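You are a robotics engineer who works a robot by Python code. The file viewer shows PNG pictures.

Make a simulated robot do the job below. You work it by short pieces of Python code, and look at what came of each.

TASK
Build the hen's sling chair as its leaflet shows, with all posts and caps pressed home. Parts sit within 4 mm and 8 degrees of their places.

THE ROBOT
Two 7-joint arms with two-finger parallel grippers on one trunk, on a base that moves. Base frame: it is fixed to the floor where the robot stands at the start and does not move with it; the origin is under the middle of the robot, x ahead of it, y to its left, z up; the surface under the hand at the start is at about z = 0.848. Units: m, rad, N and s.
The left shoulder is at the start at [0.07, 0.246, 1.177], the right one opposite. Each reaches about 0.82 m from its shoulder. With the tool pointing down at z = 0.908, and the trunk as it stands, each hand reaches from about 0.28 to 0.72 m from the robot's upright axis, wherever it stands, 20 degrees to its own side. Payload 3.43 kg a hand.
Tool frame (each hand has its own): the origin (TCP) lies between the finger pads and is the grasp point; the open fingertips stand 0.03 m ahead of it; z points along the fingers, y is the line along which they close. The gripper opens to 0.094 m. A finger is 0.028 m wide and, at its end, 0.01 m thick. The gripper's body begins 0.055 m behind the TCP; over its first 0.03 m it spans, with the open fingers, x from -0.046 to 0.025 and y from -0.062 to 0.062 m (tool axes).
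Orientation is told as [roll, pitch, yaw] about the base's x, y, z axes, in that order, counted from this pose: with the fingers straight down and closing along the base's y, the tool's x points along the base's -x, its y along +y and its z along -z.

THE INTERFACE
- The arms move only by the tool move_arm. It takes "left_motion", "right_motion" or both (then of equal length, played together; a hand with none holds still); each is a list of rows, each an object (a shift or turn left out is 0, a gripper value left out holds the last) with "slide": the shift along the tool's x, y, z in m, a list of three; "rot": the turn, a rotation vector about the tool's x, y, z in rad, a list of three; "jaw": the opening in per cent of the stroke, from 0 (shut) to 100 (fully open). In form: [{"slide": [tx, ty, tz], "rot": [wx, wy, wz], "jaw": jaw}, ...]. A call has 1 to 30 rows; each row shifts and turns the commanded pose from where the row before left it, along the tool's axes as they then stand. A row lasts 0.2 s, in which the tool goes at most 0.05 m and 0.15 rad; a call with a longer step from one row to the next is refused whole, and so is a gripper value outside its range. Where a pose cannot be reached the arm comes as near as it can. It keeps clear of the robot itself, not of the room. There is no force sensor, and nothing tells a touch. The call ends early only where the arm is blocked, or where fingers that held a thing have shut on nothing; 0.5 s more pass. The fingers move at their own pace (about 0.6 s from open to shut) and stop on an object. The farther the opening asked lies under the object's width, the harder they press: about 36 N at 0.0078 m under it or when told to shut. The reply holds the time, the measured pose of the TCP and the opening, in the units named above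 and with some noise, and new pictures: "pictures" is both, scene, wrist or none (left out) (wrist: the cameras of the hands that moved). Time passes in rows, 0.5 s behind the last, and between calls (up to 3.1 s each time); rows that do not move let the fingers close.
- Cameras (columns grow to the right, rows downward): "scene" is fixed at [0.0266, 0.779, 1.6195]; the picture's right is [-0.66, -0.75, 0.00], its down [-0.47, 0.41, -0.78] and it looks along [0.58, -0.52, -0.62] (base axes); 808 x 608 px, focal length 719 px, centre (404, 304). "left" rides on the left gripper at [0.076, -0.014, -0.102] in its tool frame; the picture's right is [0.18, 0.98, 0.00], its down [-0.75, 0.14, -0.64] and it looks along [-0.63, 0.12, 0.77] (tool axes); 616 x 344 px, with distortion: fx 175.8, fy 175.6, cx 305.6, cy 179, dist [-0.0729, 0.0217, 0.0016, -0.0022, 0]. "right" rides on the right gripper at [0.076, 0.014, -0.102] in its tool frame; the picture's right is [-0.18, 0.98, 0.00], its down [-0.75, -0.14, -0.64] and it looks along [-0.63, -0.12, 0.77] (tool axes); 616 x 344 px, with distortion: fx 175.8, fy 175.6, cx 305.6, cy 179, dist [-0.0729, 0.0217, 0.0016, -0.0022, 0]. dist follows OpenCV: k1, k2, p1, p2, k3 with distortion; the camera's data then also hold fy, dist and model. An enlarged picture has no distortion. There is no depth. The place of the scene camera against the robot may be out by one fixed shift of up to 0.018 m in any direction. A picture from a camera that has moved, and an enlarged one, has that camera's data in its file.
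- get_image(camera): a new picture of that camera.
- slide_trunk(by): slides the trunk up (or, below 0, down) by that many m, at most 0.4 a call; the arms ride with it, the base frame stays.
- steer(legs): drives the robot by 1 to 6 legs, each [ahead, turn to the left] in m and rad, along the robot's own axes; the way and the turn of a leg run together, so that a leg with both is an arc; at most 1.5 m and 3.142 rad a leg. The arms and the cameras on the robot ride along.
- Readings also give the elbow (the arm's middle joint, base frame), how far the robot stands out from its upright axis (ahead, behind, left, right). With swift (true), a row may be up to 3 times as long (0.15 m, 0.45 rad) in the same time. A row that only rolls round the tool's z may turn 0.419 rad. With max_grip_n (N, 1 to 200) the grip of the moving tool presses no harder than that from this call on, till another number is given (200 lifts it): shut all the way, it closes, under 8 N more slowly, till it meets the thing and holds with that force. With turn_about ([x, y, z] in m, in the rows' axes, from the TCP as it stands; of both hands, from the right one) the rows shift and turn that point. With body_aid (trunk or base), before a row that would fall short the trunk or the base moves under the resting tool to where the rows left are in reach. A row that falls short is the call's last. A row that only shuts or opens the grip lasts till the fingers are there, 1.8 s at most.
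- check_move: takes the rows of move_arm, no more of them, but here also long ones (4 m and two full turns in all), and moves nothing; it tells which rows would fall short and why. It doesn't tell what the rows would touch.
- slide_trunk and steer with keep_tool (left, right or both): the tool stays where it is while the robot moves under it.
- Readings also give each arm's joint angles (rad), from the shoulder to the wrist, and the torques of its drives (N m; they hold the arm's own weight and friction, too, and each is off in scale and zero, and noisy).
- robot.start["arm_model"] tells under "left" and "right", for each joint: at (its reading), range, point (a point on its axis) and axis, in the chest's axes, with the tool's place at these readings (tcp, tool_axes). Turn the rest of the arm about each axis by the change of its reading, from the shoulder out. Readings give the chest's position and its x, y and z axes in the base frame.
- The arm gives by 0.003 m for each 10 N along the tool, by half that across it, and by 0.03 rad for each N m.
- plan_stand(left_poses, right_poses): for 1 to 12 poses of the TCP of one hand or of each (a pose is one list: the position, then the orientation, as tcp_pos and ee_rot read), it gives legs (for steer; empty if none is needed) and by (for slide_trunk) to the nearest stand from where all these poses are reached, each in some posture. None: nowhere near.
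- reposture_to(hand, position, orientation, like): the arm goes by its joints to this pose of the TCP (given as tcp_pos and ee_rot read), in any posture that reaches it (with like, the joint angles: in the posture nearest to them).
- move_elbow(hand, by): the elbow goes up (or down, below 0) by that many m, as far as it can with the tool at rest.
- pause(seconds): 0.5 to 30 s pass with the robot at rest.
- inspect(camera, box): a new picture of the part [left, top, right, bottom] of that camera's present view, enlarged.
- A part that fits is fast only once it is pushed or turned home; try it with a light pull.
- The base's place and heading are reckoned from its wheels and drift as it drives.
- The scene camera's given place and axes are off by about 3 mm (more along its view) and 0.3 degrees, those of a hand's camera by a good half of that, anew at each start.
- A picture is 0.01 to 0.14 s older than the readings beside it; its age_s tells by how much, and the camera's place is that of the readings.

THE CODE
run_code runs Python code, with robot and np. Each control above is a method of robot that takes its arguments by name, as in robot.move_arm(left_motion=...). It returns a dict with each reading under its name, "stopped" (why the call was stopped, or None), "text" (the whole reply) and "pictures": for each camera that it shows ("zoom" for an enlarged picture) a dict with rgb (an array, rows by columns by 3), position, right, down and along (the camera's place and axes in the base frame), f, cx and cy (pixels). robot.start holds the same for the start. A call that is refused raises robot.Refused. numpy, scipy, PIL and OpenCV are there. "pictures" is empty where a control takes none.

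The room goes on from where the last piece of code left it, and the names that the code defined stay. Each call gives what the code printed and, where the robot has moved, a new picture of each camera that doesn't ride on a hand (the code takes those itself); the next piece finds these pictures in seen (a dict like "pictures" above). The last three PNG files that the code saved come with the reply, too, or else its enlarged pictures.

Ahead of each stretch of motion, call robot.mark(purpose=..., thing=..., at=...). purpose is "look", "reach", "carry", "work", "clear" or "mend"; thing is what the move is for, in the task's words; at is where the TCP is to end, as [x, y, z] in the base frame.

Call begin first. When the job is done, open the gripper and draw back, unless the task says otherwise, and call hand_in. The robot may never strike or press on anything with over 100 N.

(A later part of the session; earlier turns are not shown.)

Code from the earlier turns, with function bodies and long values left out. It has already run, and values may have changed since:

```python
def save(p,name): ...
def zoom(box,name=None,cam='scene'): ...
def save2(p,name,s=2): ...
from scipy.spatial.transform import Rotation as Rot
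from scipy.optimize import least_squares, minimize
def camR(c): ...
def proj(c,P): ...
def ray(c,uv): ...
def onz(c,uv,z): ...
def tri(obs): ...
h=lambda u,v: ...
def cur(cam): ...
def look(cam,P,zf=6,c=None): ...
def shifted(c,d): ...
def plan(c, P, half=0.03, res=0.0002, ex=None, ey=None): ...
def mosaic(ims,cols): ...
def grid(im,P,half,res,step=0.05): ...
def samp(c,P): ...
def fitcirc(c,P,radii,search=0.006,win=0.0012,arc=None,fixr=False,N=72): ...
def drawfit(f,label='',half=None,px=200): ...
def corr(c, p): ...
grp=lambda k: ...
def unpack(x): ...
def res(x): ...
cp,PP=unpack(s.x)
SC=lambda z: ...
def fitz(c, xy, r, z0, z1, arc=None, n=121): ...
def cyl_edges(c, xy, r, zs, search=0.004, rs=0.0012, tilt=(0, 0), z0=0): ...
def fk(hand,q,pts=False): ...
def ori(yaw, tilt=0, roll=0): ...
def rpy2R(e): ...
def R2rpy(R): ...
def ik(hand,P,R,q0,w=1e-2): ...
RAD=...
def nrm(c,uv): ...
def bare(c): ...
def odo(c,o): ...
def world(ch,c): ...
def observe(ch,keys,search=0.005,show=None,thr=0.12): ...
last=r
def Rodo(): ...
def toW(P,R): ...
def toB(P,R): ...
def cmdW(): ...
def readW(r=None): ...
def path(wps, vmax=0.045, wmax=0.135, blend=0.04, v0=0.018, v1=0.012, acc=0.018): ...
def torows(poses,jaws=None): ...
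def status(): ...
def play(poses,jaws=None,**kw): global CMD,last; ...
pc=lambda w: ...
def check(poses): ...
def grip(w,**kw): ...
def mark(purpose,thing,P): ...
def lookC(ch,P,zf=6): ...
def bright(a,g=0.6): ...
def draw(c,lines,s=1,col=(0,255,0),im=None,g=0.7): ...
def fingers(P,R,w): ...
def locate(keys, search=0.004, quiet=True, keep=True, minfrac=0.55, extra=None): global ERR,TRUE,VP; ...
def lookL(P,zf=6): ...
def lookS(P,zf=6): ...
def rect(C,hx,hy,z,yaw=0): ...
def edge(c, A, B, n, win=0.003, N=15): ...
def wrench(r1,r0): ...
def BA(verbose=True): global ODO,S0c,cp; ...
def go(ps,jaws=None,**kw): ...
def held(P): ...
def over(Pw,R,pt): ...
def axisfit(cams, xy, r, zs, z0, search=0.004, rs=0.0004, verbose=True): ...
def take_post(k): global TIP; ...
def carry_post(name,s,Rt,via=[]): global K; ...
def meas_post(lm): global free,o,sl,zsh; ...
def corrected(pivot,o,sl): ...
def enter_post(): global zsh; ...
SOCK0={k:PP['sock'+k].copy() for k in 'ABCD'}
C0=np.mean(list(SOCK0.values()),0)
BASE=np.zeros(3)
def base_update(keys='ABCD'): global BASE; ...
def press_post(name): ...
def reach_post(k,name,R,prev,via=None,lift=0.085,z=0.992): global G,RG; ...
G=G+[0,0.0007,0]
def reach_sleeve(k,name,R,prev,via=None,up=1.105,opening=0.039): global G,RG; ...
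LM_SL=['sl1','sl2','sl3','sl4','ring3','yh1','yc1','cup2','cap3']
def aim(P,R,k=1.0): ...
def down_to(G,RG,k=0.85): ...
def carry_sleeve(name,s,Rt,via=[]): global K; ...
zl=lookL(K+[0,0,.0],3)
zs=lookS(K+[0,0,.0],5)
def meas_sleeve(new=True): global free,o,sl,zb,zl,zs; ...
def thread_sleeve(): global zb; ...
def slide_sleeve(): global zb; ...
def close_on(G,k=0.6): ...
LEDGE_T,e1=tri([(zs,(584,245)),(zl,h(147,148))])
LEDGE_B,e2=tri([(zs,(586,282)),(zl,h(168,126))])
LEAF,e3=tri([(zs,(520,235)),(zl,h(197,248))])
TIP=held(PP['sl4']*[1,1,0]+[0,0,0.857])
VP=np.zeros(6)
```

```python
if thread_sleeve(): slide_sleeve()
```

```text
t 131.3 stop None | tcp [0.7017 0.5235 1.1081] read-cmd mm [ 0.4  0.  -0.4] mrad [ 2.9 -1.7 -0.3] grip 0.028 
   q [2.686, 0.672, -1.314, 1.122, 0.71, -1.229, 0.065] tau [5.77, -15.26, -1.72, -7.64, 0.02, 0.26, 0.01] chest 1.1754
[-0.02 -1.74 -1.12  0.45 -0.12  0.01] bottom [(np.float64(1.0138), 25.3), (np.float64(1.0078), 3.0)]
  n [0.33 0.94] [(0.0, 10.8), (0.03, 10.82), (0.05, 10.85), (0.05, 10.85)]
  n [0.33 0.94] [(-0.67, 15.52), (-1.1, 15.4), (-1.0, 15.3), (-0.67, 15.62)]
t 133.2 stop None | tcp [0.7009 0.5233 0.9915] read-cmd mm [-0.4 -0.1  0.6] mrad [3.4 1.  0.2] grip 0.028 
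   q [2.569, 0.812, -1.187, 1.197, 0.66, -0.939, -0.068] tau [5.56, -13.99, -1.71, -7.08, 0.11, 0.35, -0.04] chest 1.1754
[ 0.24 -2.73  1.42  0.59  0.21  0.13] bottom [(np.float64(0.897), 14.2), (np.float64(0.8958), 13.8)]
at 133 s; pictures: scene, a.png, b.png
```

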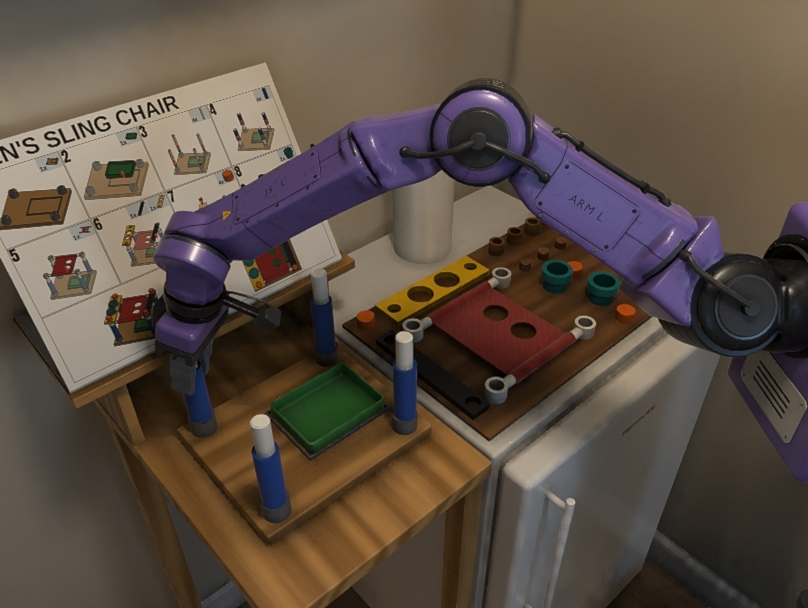

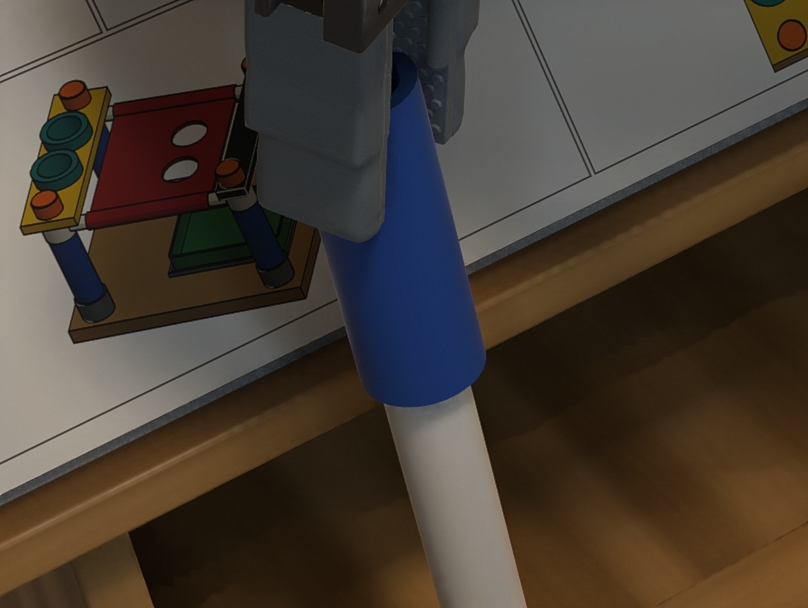

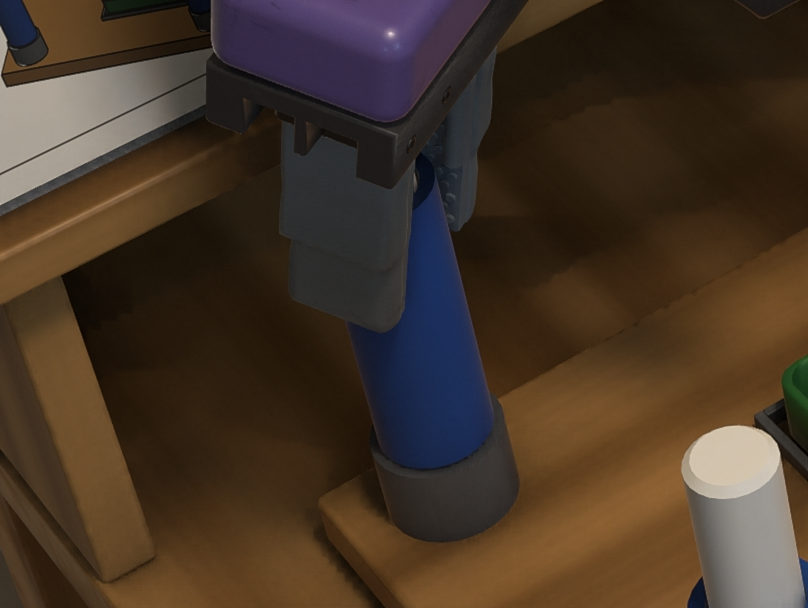

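```python
zq=lookS([0.575,0.04,0.865],6); save(zq,'a.png')
for z in (0.863,0.865,0.867):
    fs=[fitcirc(zq,[x,0.037,z],[0.021],0.008) for x in (0.545,0.606)]
    print(z,[(f['P'].round(4),f['r'].round(4),round(f['med'],3)) for f in fs],(fs[0]['P'][0]+fs[1]['P'][0])/2)
print(np.mean([PP['ring%d'%i] for i in (1,2,3,4)],0))
zq2=lookS([0.49,0.14,0.868],14); zq3=lookS([0.665,0.14,0.868],14)
def circ_y(C,r): return [np.array(C)+r*np.array([np.cos(t),0,np.sin(t)]) for t in np.linspace(0,6.283,40)]
save(draw(zq2,[circ_y([0.4854,0.138,0.8679],0.0105)]),'b.png'); save(draw(zq3,[circ_y([0.6656,0.138,0.8679],0.0105)]),'c.png')
```

```text
0.863 [(array([0.5498, 0.0367, 0.863 ]), array([0.0211]), np.float64(0.077)), (array([0.6106, 0.0367, 0.863 ]), array([0.0211]), np.float64(0.088))] 0.5801895556402409
0.865 [(array([0.5484, 0.0387, 0.865 ]), array([0.0211]), np.float64(0.09)), (array([0.609 , 0.0386, 0.865 ]), array([0.0211]), np.float64(0.088))] 0.5787216346276516
0.867 [(array([0.5471, 0.0406, 0.867 ]), array([0.021]), np.float64(0.086)), (array([0.6075, 0.0405, 0.867 ]), array([0.021]), np.float64(0.095))] 0.5772565278460612
[0.5754 0.0682 0.8789]
at 133 s; pictures: a.png, b.png, c.png
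```

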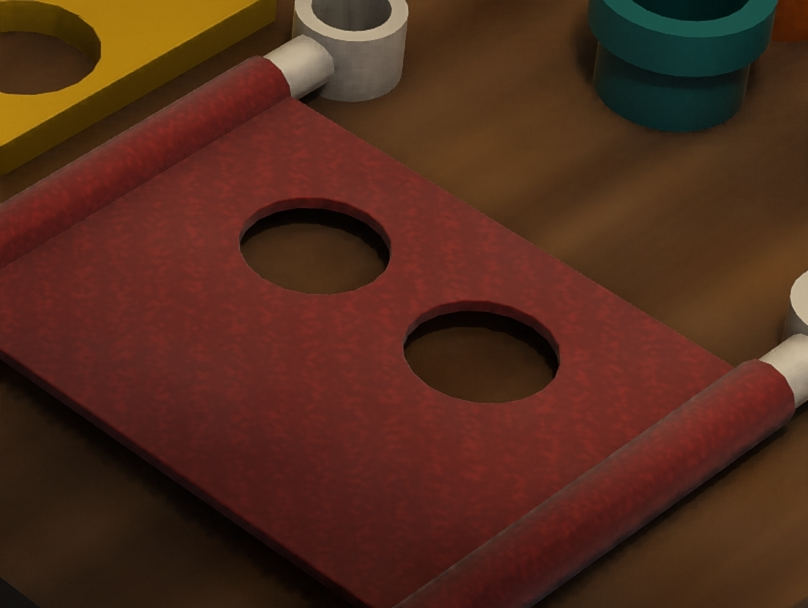

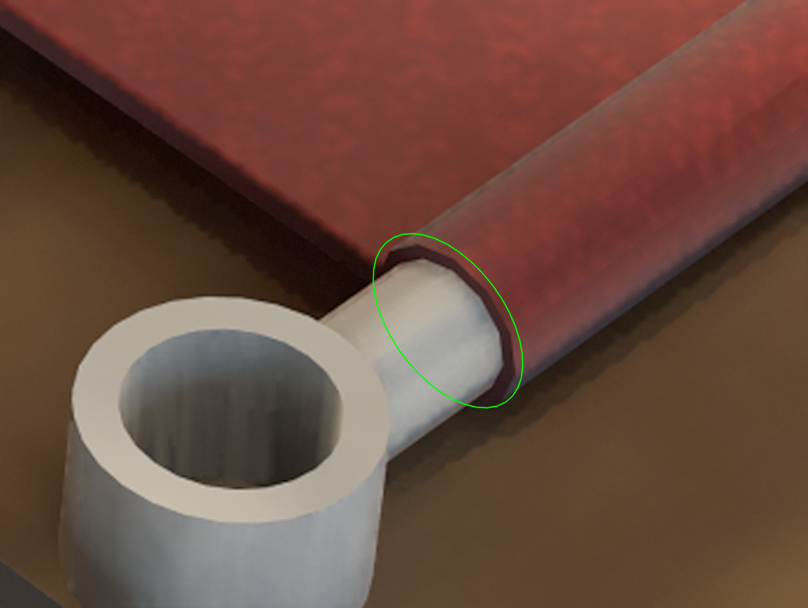

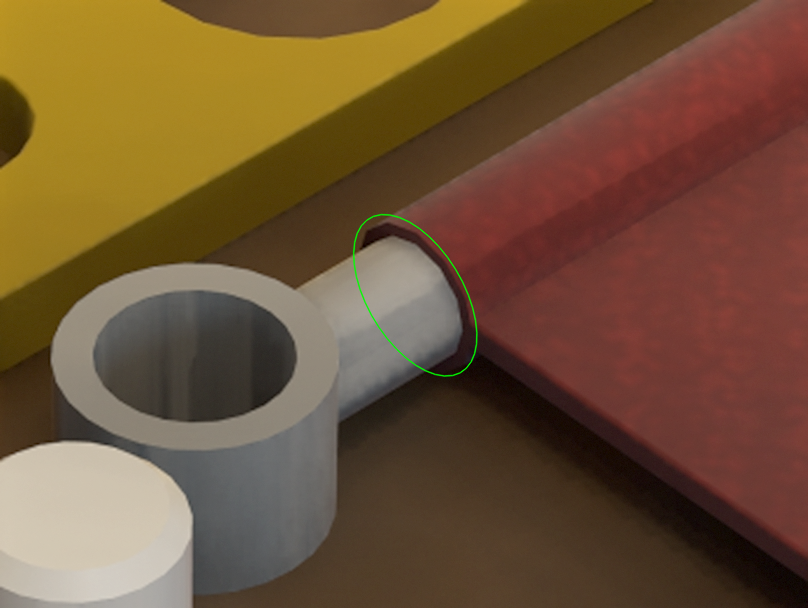

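```python
fs=[fitcirc(zq,[x,0.043,0.8695],[0.021],0.003) for x in (0.5452,0.6055)]; print([f['P'] for f in fs])
PP['hole1'],PP['hole2']=[f['P'] for f in fs]; RAD['hole']=[0.021]
G=np.r_[((PP['hole1']+PP['hole2'])/2)[:2],0.8895]; RG=ori(90-0.1)
P,Rc=cmdW()
mark('clear','fourth sleeve',np.r_[P[:2],1.08]); grip(0.041)
mark('reach','sling',G)
ps=path([(np.r_[P[:2]+[-0.012,-0.008],1.105],Rc,0.03),([0.625,0.25,1.105],ori(60,6),0.06),(G+[0,0.005,0.09],RG,0.04),(G+[0,0,0.022],RG)])
go(ps,{4:pc(0.05)})
locate(['ring1','ring3','hole1','hole2','ring2','ring4','yh1','yc1','yc2'],quiet=False,keep=False)
print('off',((G+[0,0,.022]-TRUE[0])*1e3).round(1))
save2(cur('left'),'a.png')
Rc_=world('R',cur('right')); print([proj(Rc_,PP['top'+k]) for k in 'ABCD'])
```

```text
[array([0.5453, 0.043 , 0.8695]), array([0.6055, 0.0429, 0.8695])]
t 133.8 stop None | tcp [0.7007 0.5235 0.9918] read-cmd mm [-0.6  0.1  0.9] mrad [3.4 1.  0.2] grip 0.0409 
   q [2.569, 0.81, -1.187, 1.203, 0.66, -0.935, -0.07] tau [6.17, -14.65, -1.85, -6.54, 0.09, 0.21, -0.04] chest 1.1754
t 137.9 stop None | tcp [0.5748 0.043  0.9106] read-cmd mm [-0.6  0.1 -0.9] mrad [ 2.   3.  -0.9] grip 0.0501 
   q [2.424, -0.133, -0.398, 2.075, 0.894, -0.628, 1.47] tau [12.41, -0.5, -2.55, -3.53, 0.06, 0.09, -0.04] chest 1.1775
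ring1 [0.48 0.26] [16.32 11.46] 0.036 144 
hole1 [-0.28 -0.32] [20.73] 0.11 57 REJ
hole2 [-1.14 -0.18] [20.74] 0.091 55 REJ
yh1 [-1.8  -0.01] [11.62] 0.043 56 REJ
yc1 [-1.81 -0.6 ] [22.86] 0.076 72 
yc2 [-1.92 -1.2 ] [22.85] 0.069 72 
located by ['ring1', 'yc1', 'yc2'] res 0.4 true [0.5753 0.0428 0.9119] true-cmd mm [-0.2 -0.1  0.4] mrad [ 2.8  2.4 -0.6]
off [ 0.2  0.1 -0.4]
[array([2025.4596,  574.8088]), array([845.1111, 359.6758]), array([588.6636, 338.5968]), array([824.1326, 387.3319])]
at 138 s; pictures: scene, a.png
```

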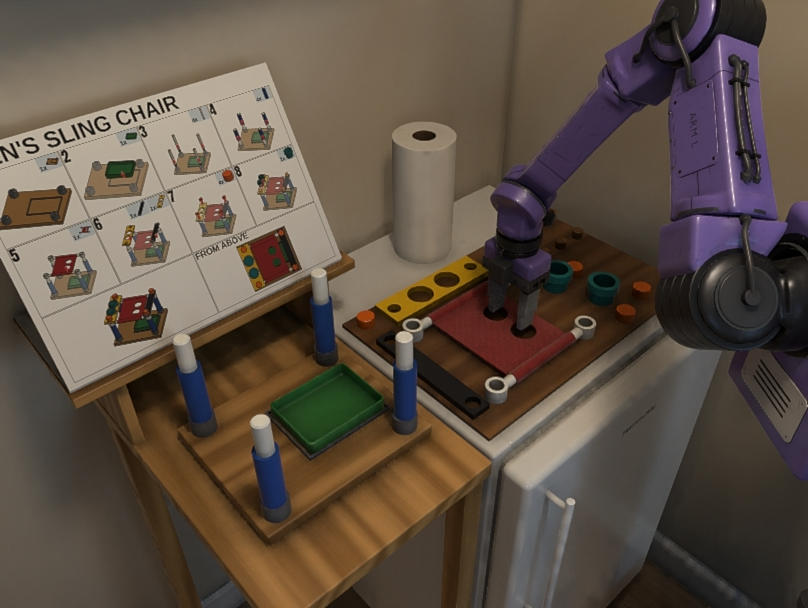

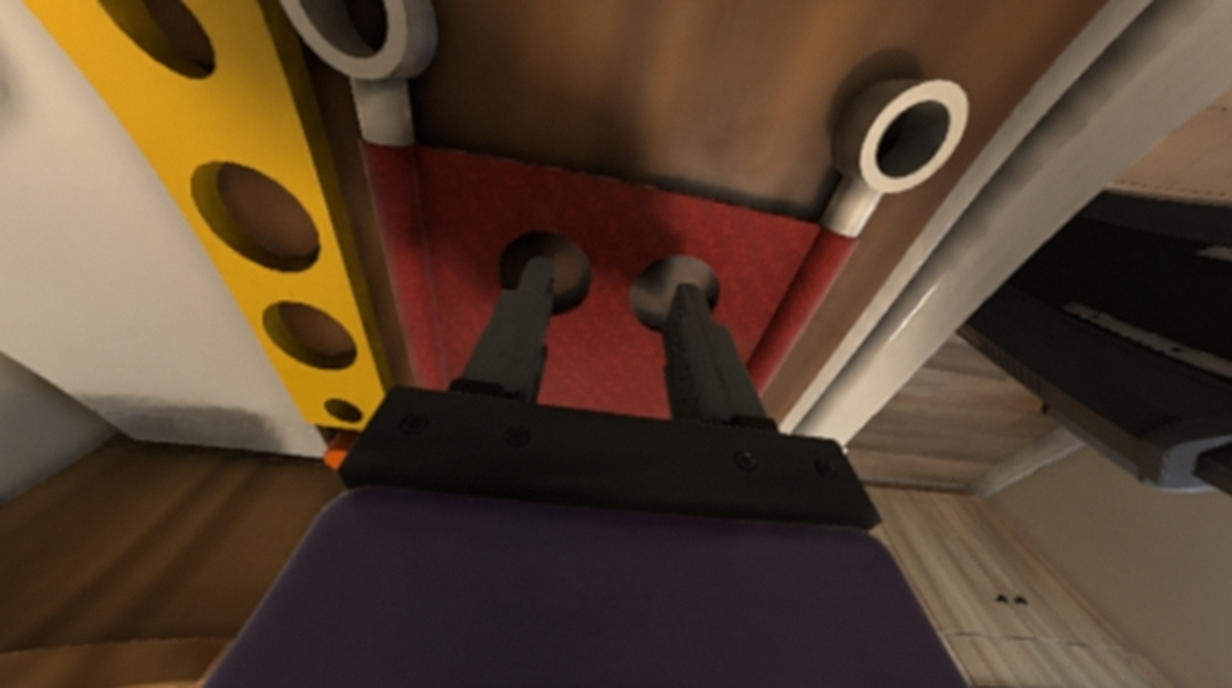

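```python
free=last
P,R=cmdW(); play([(P-[0,0,d],R) for d in (0.006,0.013,0.0185,0.0222)])
print(wrench(last,free))
if readW()[0][2]<0.8925:
    grip(0); print(wrench(last,free))
    locate(['yh1','yc1','yc2'],keep=False)
save2(cur('left'),'a.png'); save(lookS([0.575,0.043,0.87],7),'b.png')
for k in ('ring1','ring2','ring4'):
    f=fitcirc(lookS(PP[k]),PP[k],RAD['ring'],0.004); print(k,((f['P']-PP[k])*1e3).round(2),round(f['med'],3))
```

```text
t 139.2 stop None | tcp [0.5765 0.0437 0.8881] read-cmd mm [ 1.1  0.8 -1.2] mrad [ 0.   3.  -0.9] grip 0.0501 
   q [2.367, -0.096, -0.379, 2.054, 0.901, -0.567, 1.431] tau [12.63, -0.68, -2.28, -3.54, 0.08, 0.15, -0.07] chest 1.1775
[ 0.88  0.57 -0.3  -0.03  0.26  0.03]
t 139.7 stop None | tcp [0.5764 0.0436 0.888 ] read-cmd mm [ 1.   0.7 -1.3] mrad [ 0.   3.  -0.9] grip 0.0175 
   q [2.365, -0.096, -0.379, 2.054, 0.901, -0.567, 1.431] tau [13.38, -1.17, -2.31, -3.39, 0.06, 0.12, 0.02] chest 1.1775
[ 2.67  1.17 -3.39 -0.33  0.49 -0.06]
located by ['yc1', 'yc2'] res 0.1 true [0.5775 0.0425 0.8882] true-cmd mm [ 2.1 -0.5 -1.1] mrad [-0.8  2.1 -2.2]
ring1 [-0.16  0.02  0.  ] 0.039
ring2 [-0.11  0.05  0.  ] 0.036
ring4 [-0.1  -0.15  0.  ] 0.038
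at 140 s; pictures: scene, a.png, b.png
```

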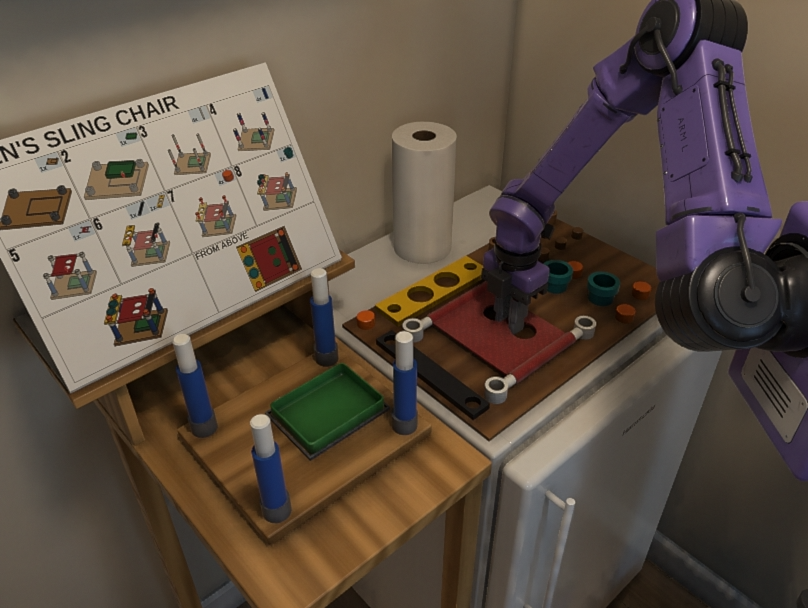

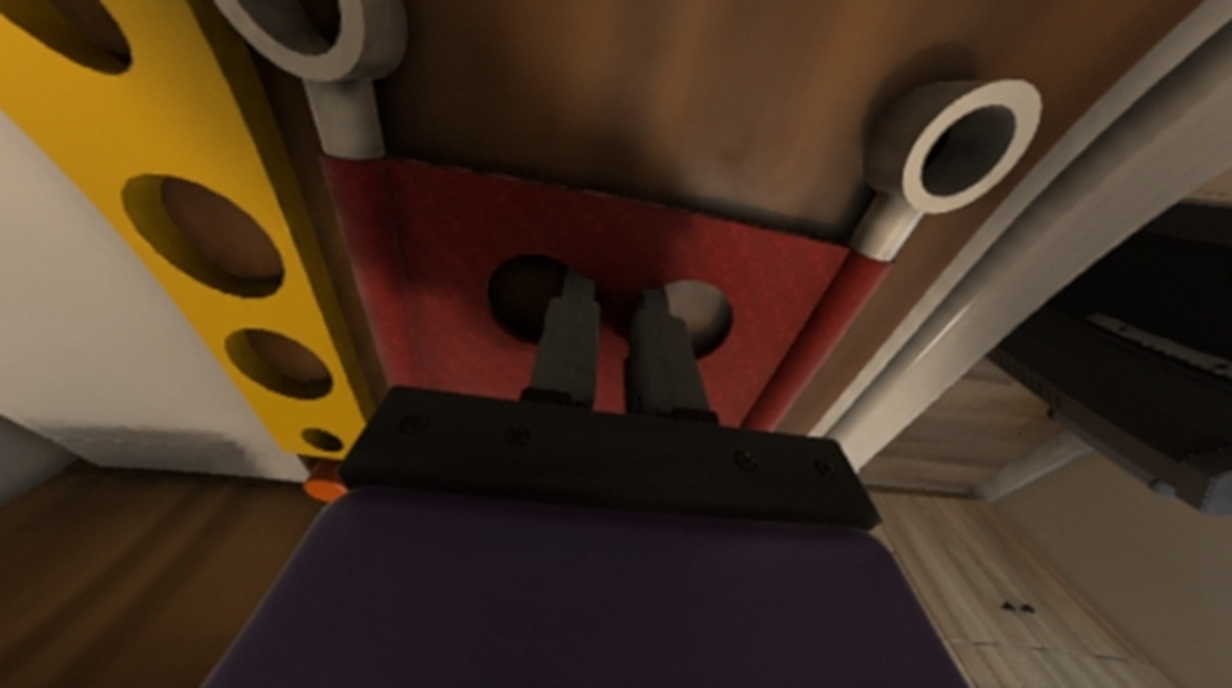

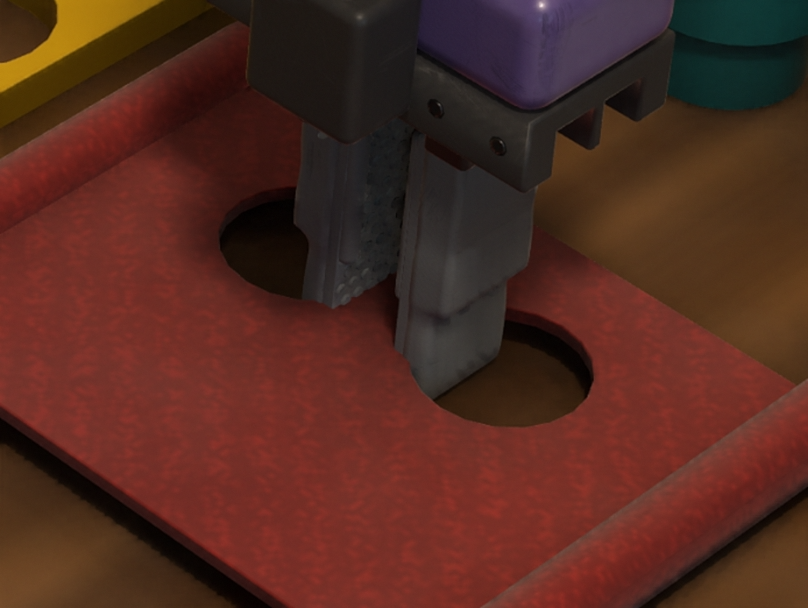

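```python
def base_update(keys='ABCD'):
    global BASE
    ob={}
    for k in keys:
        Kk=PP['sock'+k]*[1,1,0]+[0,0,0.8697]; z=lookS(Kk,7); a=np.degrees(np.arctan2(*(z['position']-Kk)[1::-1]))
        try: f=fitcirc(z,Kk,[0.018],0.003,0.0008,arc=(a-85,a+85),fixr=True)
        except Exception: continue
        ok=f['med']<0.08 and f['n']>55
        print(' ',k,((f['P']-Kk)[:2]*1e3).round(2),round(f['med'],3),f['n'],'' if ok else 'REJ')
        if ok: ob[k]=f['P'][:2]
    T=lambda b,k:(Rot.from_euler('z',b[2]).apply(SOCK0[k]-C0)+C0+[b[0],b[1],0])
    s=least_squares(lambda b:np.r_[np.concatenate([T(b,k)[:2]-p for k,p in ob.items()])/1e-4,(b-BASE)/[.003,.003,.02]],BASE,x_scale=1e-3,loss='soft_l1'); BASE=s.x
    for k in 'ABCD': PP['sock'+k]=T(BASE,k); PP['top'+k][:2]=PP['sock'+k][:2]
    print('base',(BASE*1e3).round(2),'res',np.abs(s.fun[:-3]).max().round(1))
base_update()
for k in 'ABCD':
    z=lookS(PP['top'+k],7); f=fitcirc(z,PP['top'+k],[0.0087],0.001,0.0007); e=cyl_edges(z,PP['top'+k],0.0107,[1.015,1.025],0.002,0.0004)
    print(k,((f['P']-PP['top'+k])*1e3).round(2),f['r'],[round(float(q['off']*1e3),2) for q in e],fitz(z,PP['top'+k],.0107,1.025,1.04)[0])
pairs={'ring1':'B','ring2':'A','ring3':'C','ring4':'D'}
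RM=np.array([PP[k] for k in pairs]); RC=RM.mean(0)
def rigid2(A,B):
    a=A[:,:2]-A[:,:2].mean(0);b=B[:,:2]-B[:,:2].mean(0); return np.arctan2((a[:,0]*b[:,1]-a[:,1]*b[:,0]).sum(),(a*b).sum())
TM=np.array([PP['top'+k] for k in pairs.values()]); ya=rigid2(RM,TM); print('yaw',ya)
Rz=Rot.from_euler('z',ya).as_matrix(); P,R=cmdW()
Ht=TM.mean(0)+[0,0,0.022+0.009]+Rz@(P-RC)+[0.001,0,-0.0015]; Rt=Rz@R
mark('carry','sling',Ht-[0,0,0.058])
ps=path([(P+[0,0,0.212],R,0.07),(Ht+[0,0,0.027],Rt,0.025),(Ht,Rt)],v0=0.011,vmax=0.04)
print(np.array([p-P for p,_ in ps]))
go(ps)
save2(cur('left'),'a.png'); save(lookS(TM.mean(0),2.6),'b.png')
```

```text
A [ 0.02 -0.05] 0.043 71 
  B [ 0.04 -0.04] 0.04 71 
  C [ 0.09 -0.11] 0.035 69 
  D [-0.01  0.02] 0.031 69 
base [ 0.59  0.47 -6.96] res 0.8
A [-0.02  0.09  0.  ] [0.0087] [0.07, 0.02] (np.float64(1.0322), 31.2)
B [-0.04  0.06  0.  ] [0.0087] [0.02, 0.05] (np.float64(1.0322), 29.9)
C [0.01 0.07 0.  ] [0.0087] [0.05, 0.07] (np.float64(1.0322), 29.7)
D [-0.    0.09  0.  ] [0.0087] [0.07, 0.1] (np.float64(1.0324), 27.1)
yaw -0.007991346907096493
[[0.     0.     0.011 ]
 [0.     0.     0.0324]
 [0.     0.     0.0644]
 [0.     0.     0.1033]
 [0.     0.     0.1423]
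 [0.0008 0.0075 0.1803]
 [0.004  0.0354 0.2062]
 [0.0083 0.0735 0.212 ]
 [0.0126 0.1123 0.212 ]
 [0.017  0.1512 0.212 ]
 [0.0214 0.19   0.212 ]
 [0.0257 0.2289 0.212 ]
 [0.0301 0.2677 0.212 ]
 [0.0345 0.3065 0.212 ]
 [0.0383 0.3407 0.2113]
 [0.0399 0.355  0.1966]
 [0.0399 0.355  0.185 ]]
t 143.6 stop None | tcp [0.6157 0.3978 1.0748] read-cmd mm [ 0.3 -0.2  0.5] mrad [-1.9  5.  -3.9] grip 0.0175 
   q [2.704, 0.339, -1.25, 1.682, 0.7, -1.216, 1.079] tau [6.51, -10.8, -2.53, -6.6, 0.0, 0.15, -0.04] chest 1.1772
at 144 s; pictures: scene, a.png, b.png
```

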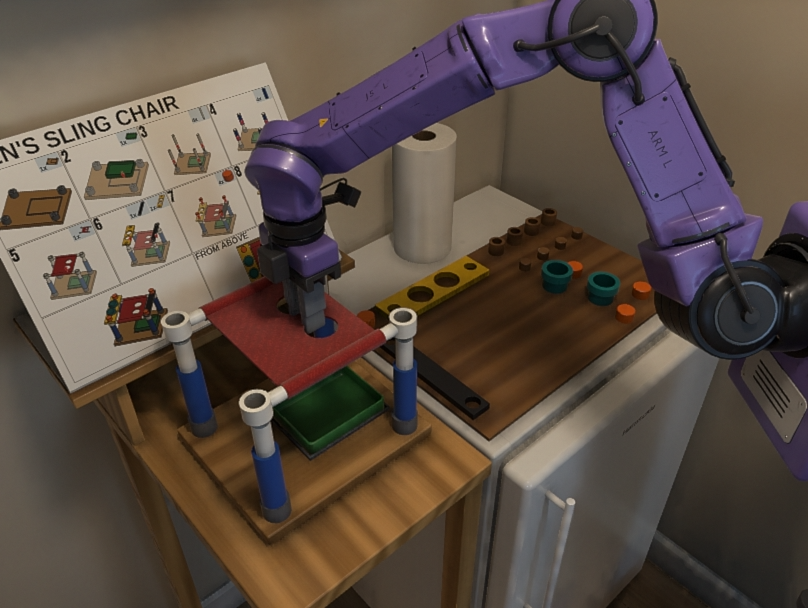

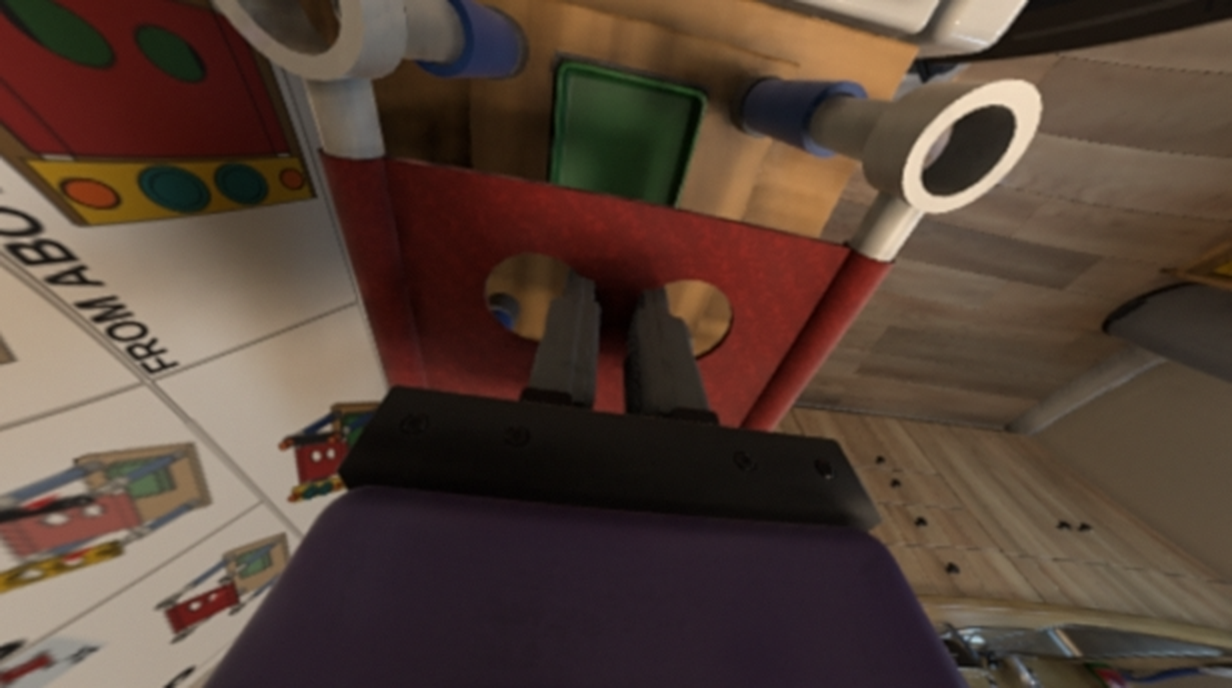

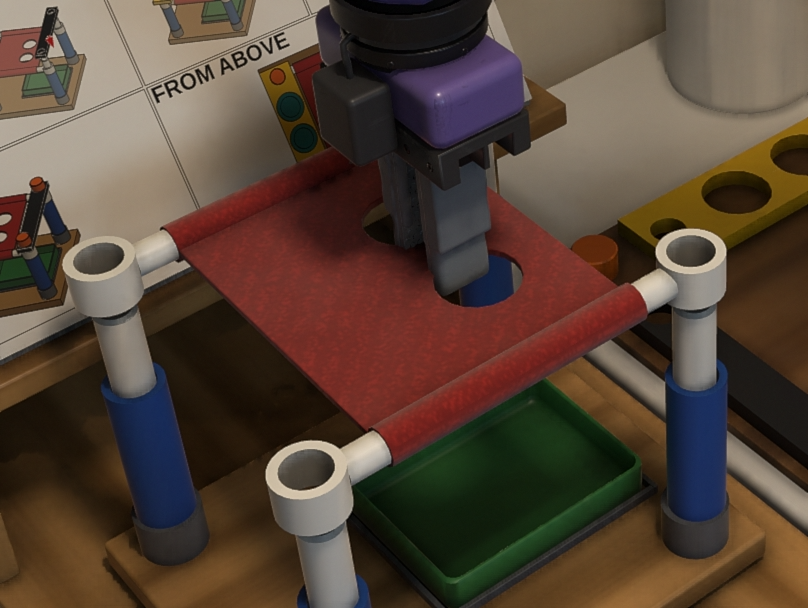

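```python
def meas_sling(zt):
    global VP
    VP=np.zeros(6); obs=[]
    inv={v:i for i,v in enumerate(pairs.values())}
    for k in 'ABD':
        Q=np.r_[PP['top'+k][:2],zt]; z=lookS(Q,7); f=fitcirc(z,Q,RAD['ring'],0.008); print('S',k,((f['P']-Q)*1e3).round(2),f['r'],round(f['med'],3),f['n']); obs.append((inv[k],z,f['uv']))
    lat=[];ims=[]
    for k in 'BC':
        Q=np.r_[PP['top'+k][:2],zt]; z=lookL(Q-[0,0,0.03],2.4); f=fitcirc(z,Q,RAD['ring'],0.006,arc=None if k=='B' else (10,190)); ims.append(draw(z,[]))
        e=cyl_edges(z,Q,0.0107,np.linspace(.995,1.012,5),0.003,0.0005); off=np.median([q['off'] for q in e]); n=e[0]['n']
        print('L',k,((f['P']-Q)*1e3).round(2),f['r'],round(f['med'],3),f['n'],'n',n.round(2),[(round(float(q['off']*1e3),2),round(float(q['r']*1e3),2)) for q in e])
        lat.append((inv[k],n,(f['P']-Q)@n-off,Q))
    save(mosaic(ims,1),'c.png')
    M0=TM*[1,1,0]+[0,0,zt]; Cc=M0.mean(0)
    def model(p): return Rot.from_rotvec(p[3:]).apply(M0-Cc)+Cc+p[:3]
    def res(p):
        M=model(p); out=[]
        for i,z,uv in obs: out+=list((proj(z,M[i])-uv)/z['f']*np.linalg.norm(M[i]-z['position'])/0.00007)
        for i,n,v,Q in lat: out.append(((M[i]-Q)@n-v)/0.0002)
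        return np.r_[out,p[3:5]/0.05]
    s=least_squares(res,np.zeros(6),x_scale=1e-3); print('pose',(s.x*1e3).round(2),'res',s.fun.round(1),'sd',(np.sqrt(np.diag(np.linalg.inv(s.jac.T@s.jac)))*1e3).round(2))
    print(((model(s.x)-M0)*1e3).round(1))
    return s.x,Cc
free=last
px,Cc=meas_sling(1.0654)
```

```text
S A [0.71 1.1  0.  ] [0.0165 0.0116] 0.035 138
S B [1.18 0.81 0.  ] [0.0166 0.0116] 0.035 143
S D [0.43 0.91 0.  ] [0.0165 0.0116] 0.035 144
L B [-0.3  -0.38  0.  ] [0.0165 0.0116] 0.039 144 n [ 0.02 -1.    0.  ] [(1.0, 10.3), (1.0, 10.35), (1.8, 11.19), (0.8, 10.25), (0.85, 10.3)]
L C [-0.8  -0.31  0.  ] [0.0165 0.0117] 0.037 133 n [0.05 1.   0.  ] [(-0.27, 10.72), (-0.8, 11.19), (-0.9, 11.19), (-0.77, 11.11), (0.18, 10.22)]
pose [ 1.45  0.59 -0.55 -3.8  -0.11 -1.13] res [ 0.1 -0.  -0.2  0.   0.4 -0.1 -0.2  0.6 -0.1 -0. ] sd [0.17 0.09 0.16 0.76 0.76 0.48]
[[ 1.3  0.7 -0.2]
 [ 1.6  0.7 -1. ]
 [ 1.3  0.5 -0.1]
 [ 1.6  0.5 -0.9]]
at 144 s; pictures: c.png
```

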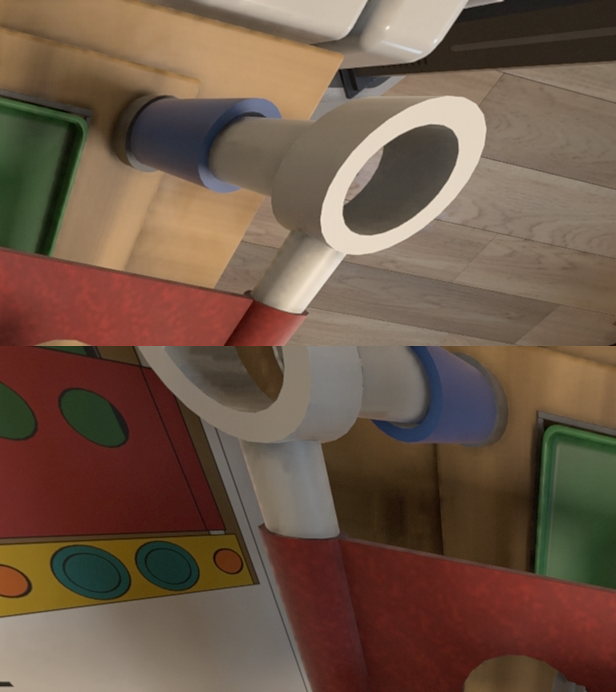

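```python
P,R=cmdW(); dR=Rot.from_rotvec(-0.8*px[3:]).as_matrix(); P1=Cc+dR@(P-Cc)-0.85*px[:3]*[1,1,0]; R1=dR@R
play([(P1-[0,0,d],R1) for d in (0.001,0.0045,0.008,0.0115,0.016)])
print(wrench(last,free))
def ring_z(zt):
    out=[]
    for k in 'ABD':
        Q=np.r_[PP['top'+k][:2],zt]; z=lookS(Q,7); t=fitz(z,Q,0.0166,zt-0.022-0.006,zt-0.022+0.012); out.append(t[0][0]+0.022); print(k,t[:2])
    return np.array(out)
zt=ring_z(1.049); print(zt)
if zt.max()<1.052:
    P,R=cmdW(); play(path([(P-[0,0,zt.mean()-1.008],R)],vmax=0.012,v0=0.01,v1=0.005))
    print(wrench(last,free)); print(ring_z(1.008))
save(lookS(TM.mean(0)-[0,0,0.04],2.6),'b.png')
```

```text
t 145.0 stop None | tcp [0.6144 0.3974 1.0587] read-cmd mm [ 0.2 -0.   0.4] mrad [ 8.   3.8 -3.8] grip 0.0175 
   q [2.683, 0.351, -1.236, 1.702, 0.691, -1.162, 1.054] tau [6.66, -10.74, -2.63, -6.39, -0.02, 0.15, -0.05] chest 1.1772
[ 0.86  0.17  0.11 -0.04  0.16  0.01]
A [(np.float64(1.0291), 5.7), (np.float64(1.0294), 5.0)]
B [(np.float64(1.0273), 19.0), (np.float64(1.0276), 18.8)]
D [(np.float64(1.0292), 30.1), (np.float64(1.0288), 28.4)]
[1.0511 1.0493 1.0512]
t 146.4 stop None | tcp [0.6146 0.398  1.0174] read-cmd mm [0.4 0.6 1.7] mrad [ 2.   5.9 -2.8] grip 0.0175 
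   q [2.644, 0.419, -1.196, 1.721, 0.684, -1.051, 1.0] tau [6.83, -10.68, -2.43, -6.23, -0.04, 0.18, 0.0] chest 1.1773
[ 0.91  0.91  0.42 -0.22  0.14 -0.03]
A [(np.float64(0.9868), 22.7), (np.float64(0.9864), 22.0)]
B [(np.float64(0.9854), 18.3), (np.float64(0.9851), 15.7)]
D [(np.float64(0.9869), 29.3), (np.float64(0.9874), 27.3)]
[1.0088 1.0074 1.0089]
at 146 s; pictures: scene, b.png
```

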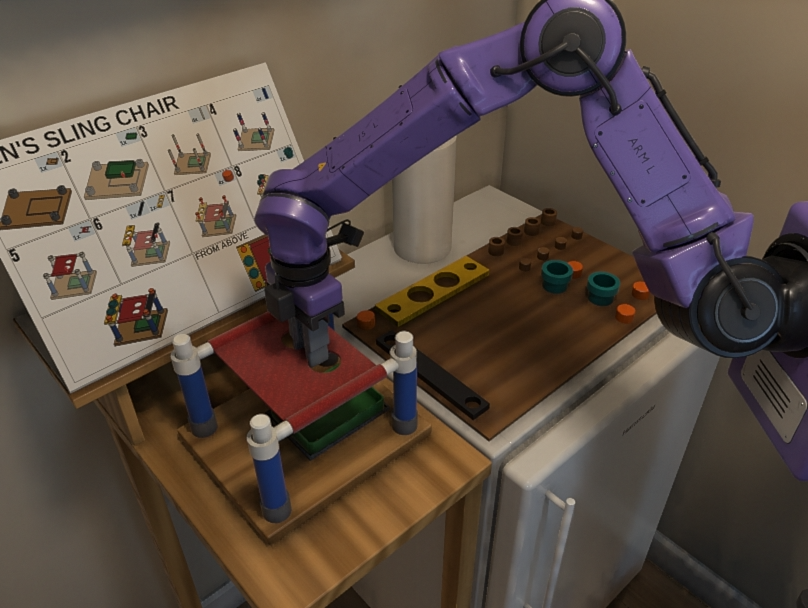

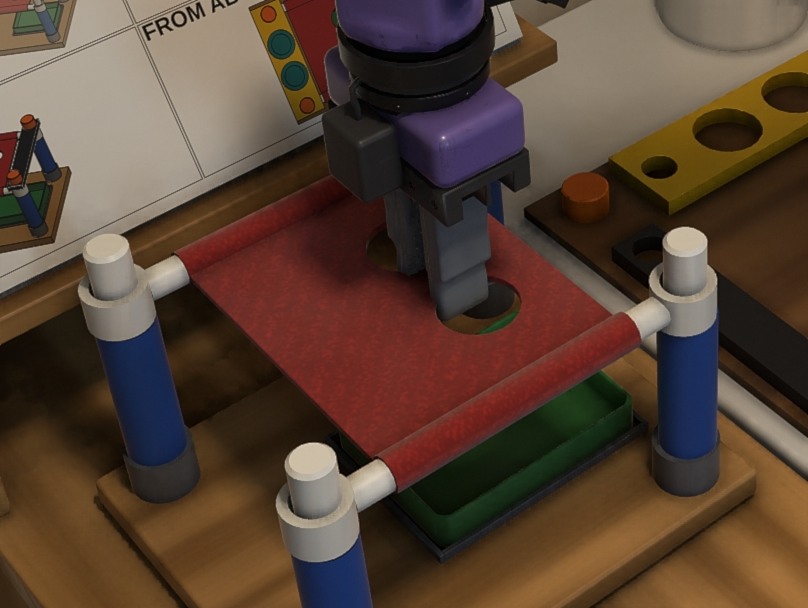

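```python
d=PP['bh2']-PP['bh1']; yb=np.degrees(np.arctan2(d[1],d[0])); print(yb)
G=np.r_[((PP['bh1']+PP['bh2'])/2)[:2],0.8892]; RG=ori(yb)
zq=lookS(G-[0,0,.02],5); print(edge(zq,[.56,.1977,.8685],[.60,.1973,.8685],[0,1,0],.005),edge(zq,[.56,.2337,.857],[.60,.2333,.857],[0,1,0],.005))
P,Rc=cmdW()
mark('clear','sling',np.r_[P[:2],1.08]); grip(0.044)
mark('reach','black bar',G)
ps=path([(np.r_[P[:2],1.10],Rc,0.035),(np.r_[G[:2],1.09],ori(15),0.05),(G+[0,0,0.09],RG,0.03),(G+[0,0,0.022],RG)])
go(ps,{4:pc(0.052)})
locate(['bh1','bh2','sockB','yh2','yc2','yc1','cap4'],quiet=False,keep=False)
print('off',((G+[0,0,.022]-TRUE[0])*1e3).round(1))
save2(cur('left'),'a.png')
base_update(); print(ring_z(1.008))
```

```text
-0.6118532430268552
[(1.25, 1.78), (-1.5, 0.08), (-3.4, 0.06)] [(-1.15, 2.17), (-3.3, 0.19), (1.9, 0.17)]
t 146.9 stop None | tcp [0.6149 0.3982 1.017 ] read-cmd mm [0.7 0.8 1.3] mrad [ 0.   5.9 -1.8] grip 0.0442 
   q [2.644, 0.421, -1.196, 1.717, 0.684, -1.052, 1.002] tau [6.42, -11.21, -2.32, -5.6, -0.01, 0.12, 0.0] chest 1.1772
t 151.0 stop None | tcp [0.5814 0.2163 0.9103] read-cmd mm [ 0.3  0.8 -0.9] mrad [ 3.   3.  -1.2] grip 0.0523 
   q [2.522, 0.257, -0.738, 2.107, 0.681, -0.548, -0.478] tau [9.62, -5.85, -1.37, -3.74, -0.03, 0.1, -0.02] chest 1.1758
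bh1 [ 0.01 -1.35] [11.88] 0.078 58 
sockB [-0.24 -0.18] [17.67  9.66] 0.221 84 REJ
yc1 [ 0.32 -1.61] [23.06] 0.085 69 
located by ['bh1', 'yc1'] res 0.1 true [0.5814 0.2176 0.9103] true-cmd mm [ 0.3  2.1 -0.9] mrad [ 4.1  3.1 -1. ]
off [-0.3 -2.1  0.9]
  A [ 0. -0.] 0.033 72 
  B [-0.01  0.02] 0.03 71 
  C [ 0.03 -0.09] 0.037 70 
  D [-0.02  0.04] 0.03 71 
base [ 0.59  0.46 -6.96] res 0.8
A [(np.float64(0.9858), 11.6), (np.float64(0.9854), 7.5)]
B [(np.float64(0.9854), 32.7), (np.float64(0.9857), 30.2)]
D [(np.float64(0.986), 41.2), (np.float64(0.9863), 38.7)]
[1.0078 1.0074 1.008 ]
at 151 s; pictures: scene, a.png
```

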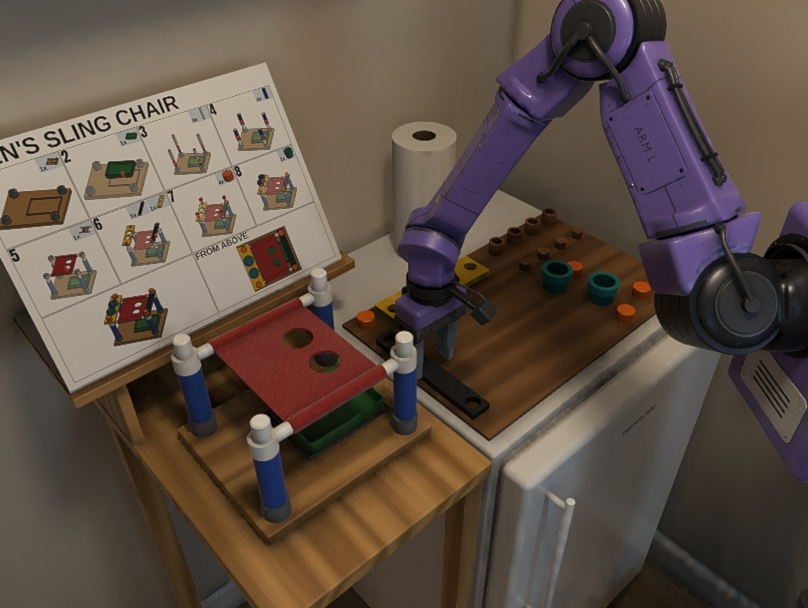

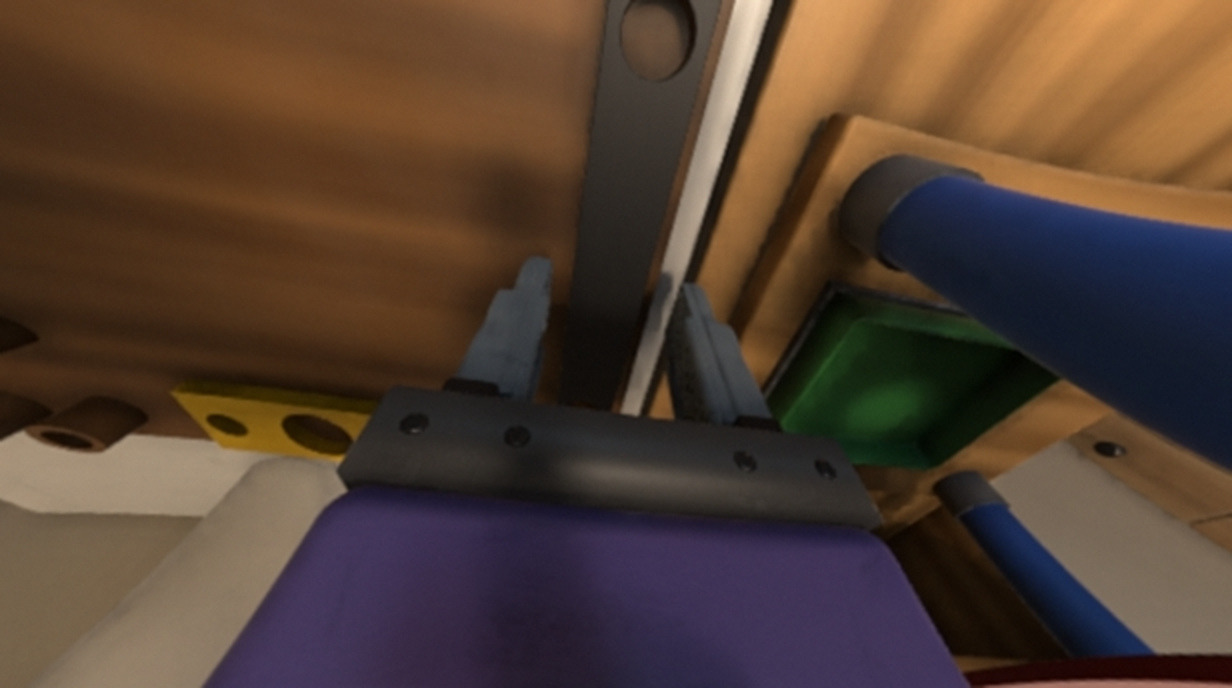

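```python
Pt,Rt=aim(G,RG,0.6); Pt[2]=G[2]+0.0008; P,R=cmdW()
ps=[(np.r_[Pt[:2],P[2]+(Pt[2]-P[2])*t],Rt) for t in (0.3,0.75,1)]
play(ps+[ps[-1]],{3:0})
locate(['bh1','yc1','yh1'],keep=False)
H0=[]
for k in ('bh1','bh2'):
    f=fitcirc(lookS(PP[k]),PP[k],RAD['bh'],0.003); print(k,((f['P']-PP[k])*1e3).round(2),round(f['med'],3),f['n'])
BM=np.array([PP['bh1'],PP['bh2']]); TB=np.array([PP['topB'],PP['topC']]); ya=rigid2(BM,TB); print(ya)
Rz=Rot.from_euler('z',ya).as_matrix(); P,R=cmdW()
Ht=TB.mean(0)+[0,0,0.0115+0.007]+Rz@(P-BM.mean(0))+[0,0,-0.001]; Rt=Rz@R
mark('carry','black bar',Ht-[0,0,0.034])
ps=path([(P+[0,0,0.212],R,0.04),(Ht+[0,0,0.028],Rt,0.025),(Ht,Rt)],v0=0.014)
print(np.array([p for p,_ in ps]))
go(ps)
save2(cur('left'),'a.png'); save(bright(lookS(TB.mean(0),4)['rgb']),'b.png')
```

```text
t 152.5 stop None | tcp [0.5811 0.2151 0.8897] read-cmd mm [ 0.2  0.8 -0.3] mrad [ 5.5  2.8 -1.8] grip 0.0331 
   q [2.478, 0.311, -0.705, 2.091, 0.675, -0.482, -0.51] tau [9.46, -6.16, -1.16, -3.06, 0.03, 0.05, -0.06] chest 1.1758
located by ['yh1'] res 0.0 true [0.5814 0.2157 0.8895] true-cmd mm [ 0.5  1.3 -0.5] mrad [ 6.1  2.9 -0.8]
bh1 [-0.39  0.65  0.  ] 0.07 70
bh2 [-0.4   0.69  0.  ] 0.127 62
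0.0005343495940665642
[[0.5809 0.2143 0.904 ]
 [0.5809 0.2143 0.9312]
 [0.5809 0.2143 0.9713]
 [0.5809 0.2143 1.0153]
 [0.5809 0.2143 1.0592]
 [0.586  0.2306 1.0971]
 [0.5989 0.2712 1.1016]
 [0.6093 0.304  1.1004]
 [0.6134 0.3169 1.0849]
 [0.6134 0.3169 1.0734]]
t 155.1 stop None | tcp [0.6128 0.3173 1.0727] read-cmd mm [-0.6  0.5 -0.7] mrad [ 5.5  2.8 -2.3] grip 0.0331 
   q [2.683, 0.15, -1.126, 1.855, 0.733, -1.162, -0.407] tau [8.07, -7.8, -2.44, -6.21, 0.08, 0.14, 0.01] chest 1.1761
at 155 s; pictures: scene, a.png, b.png
```

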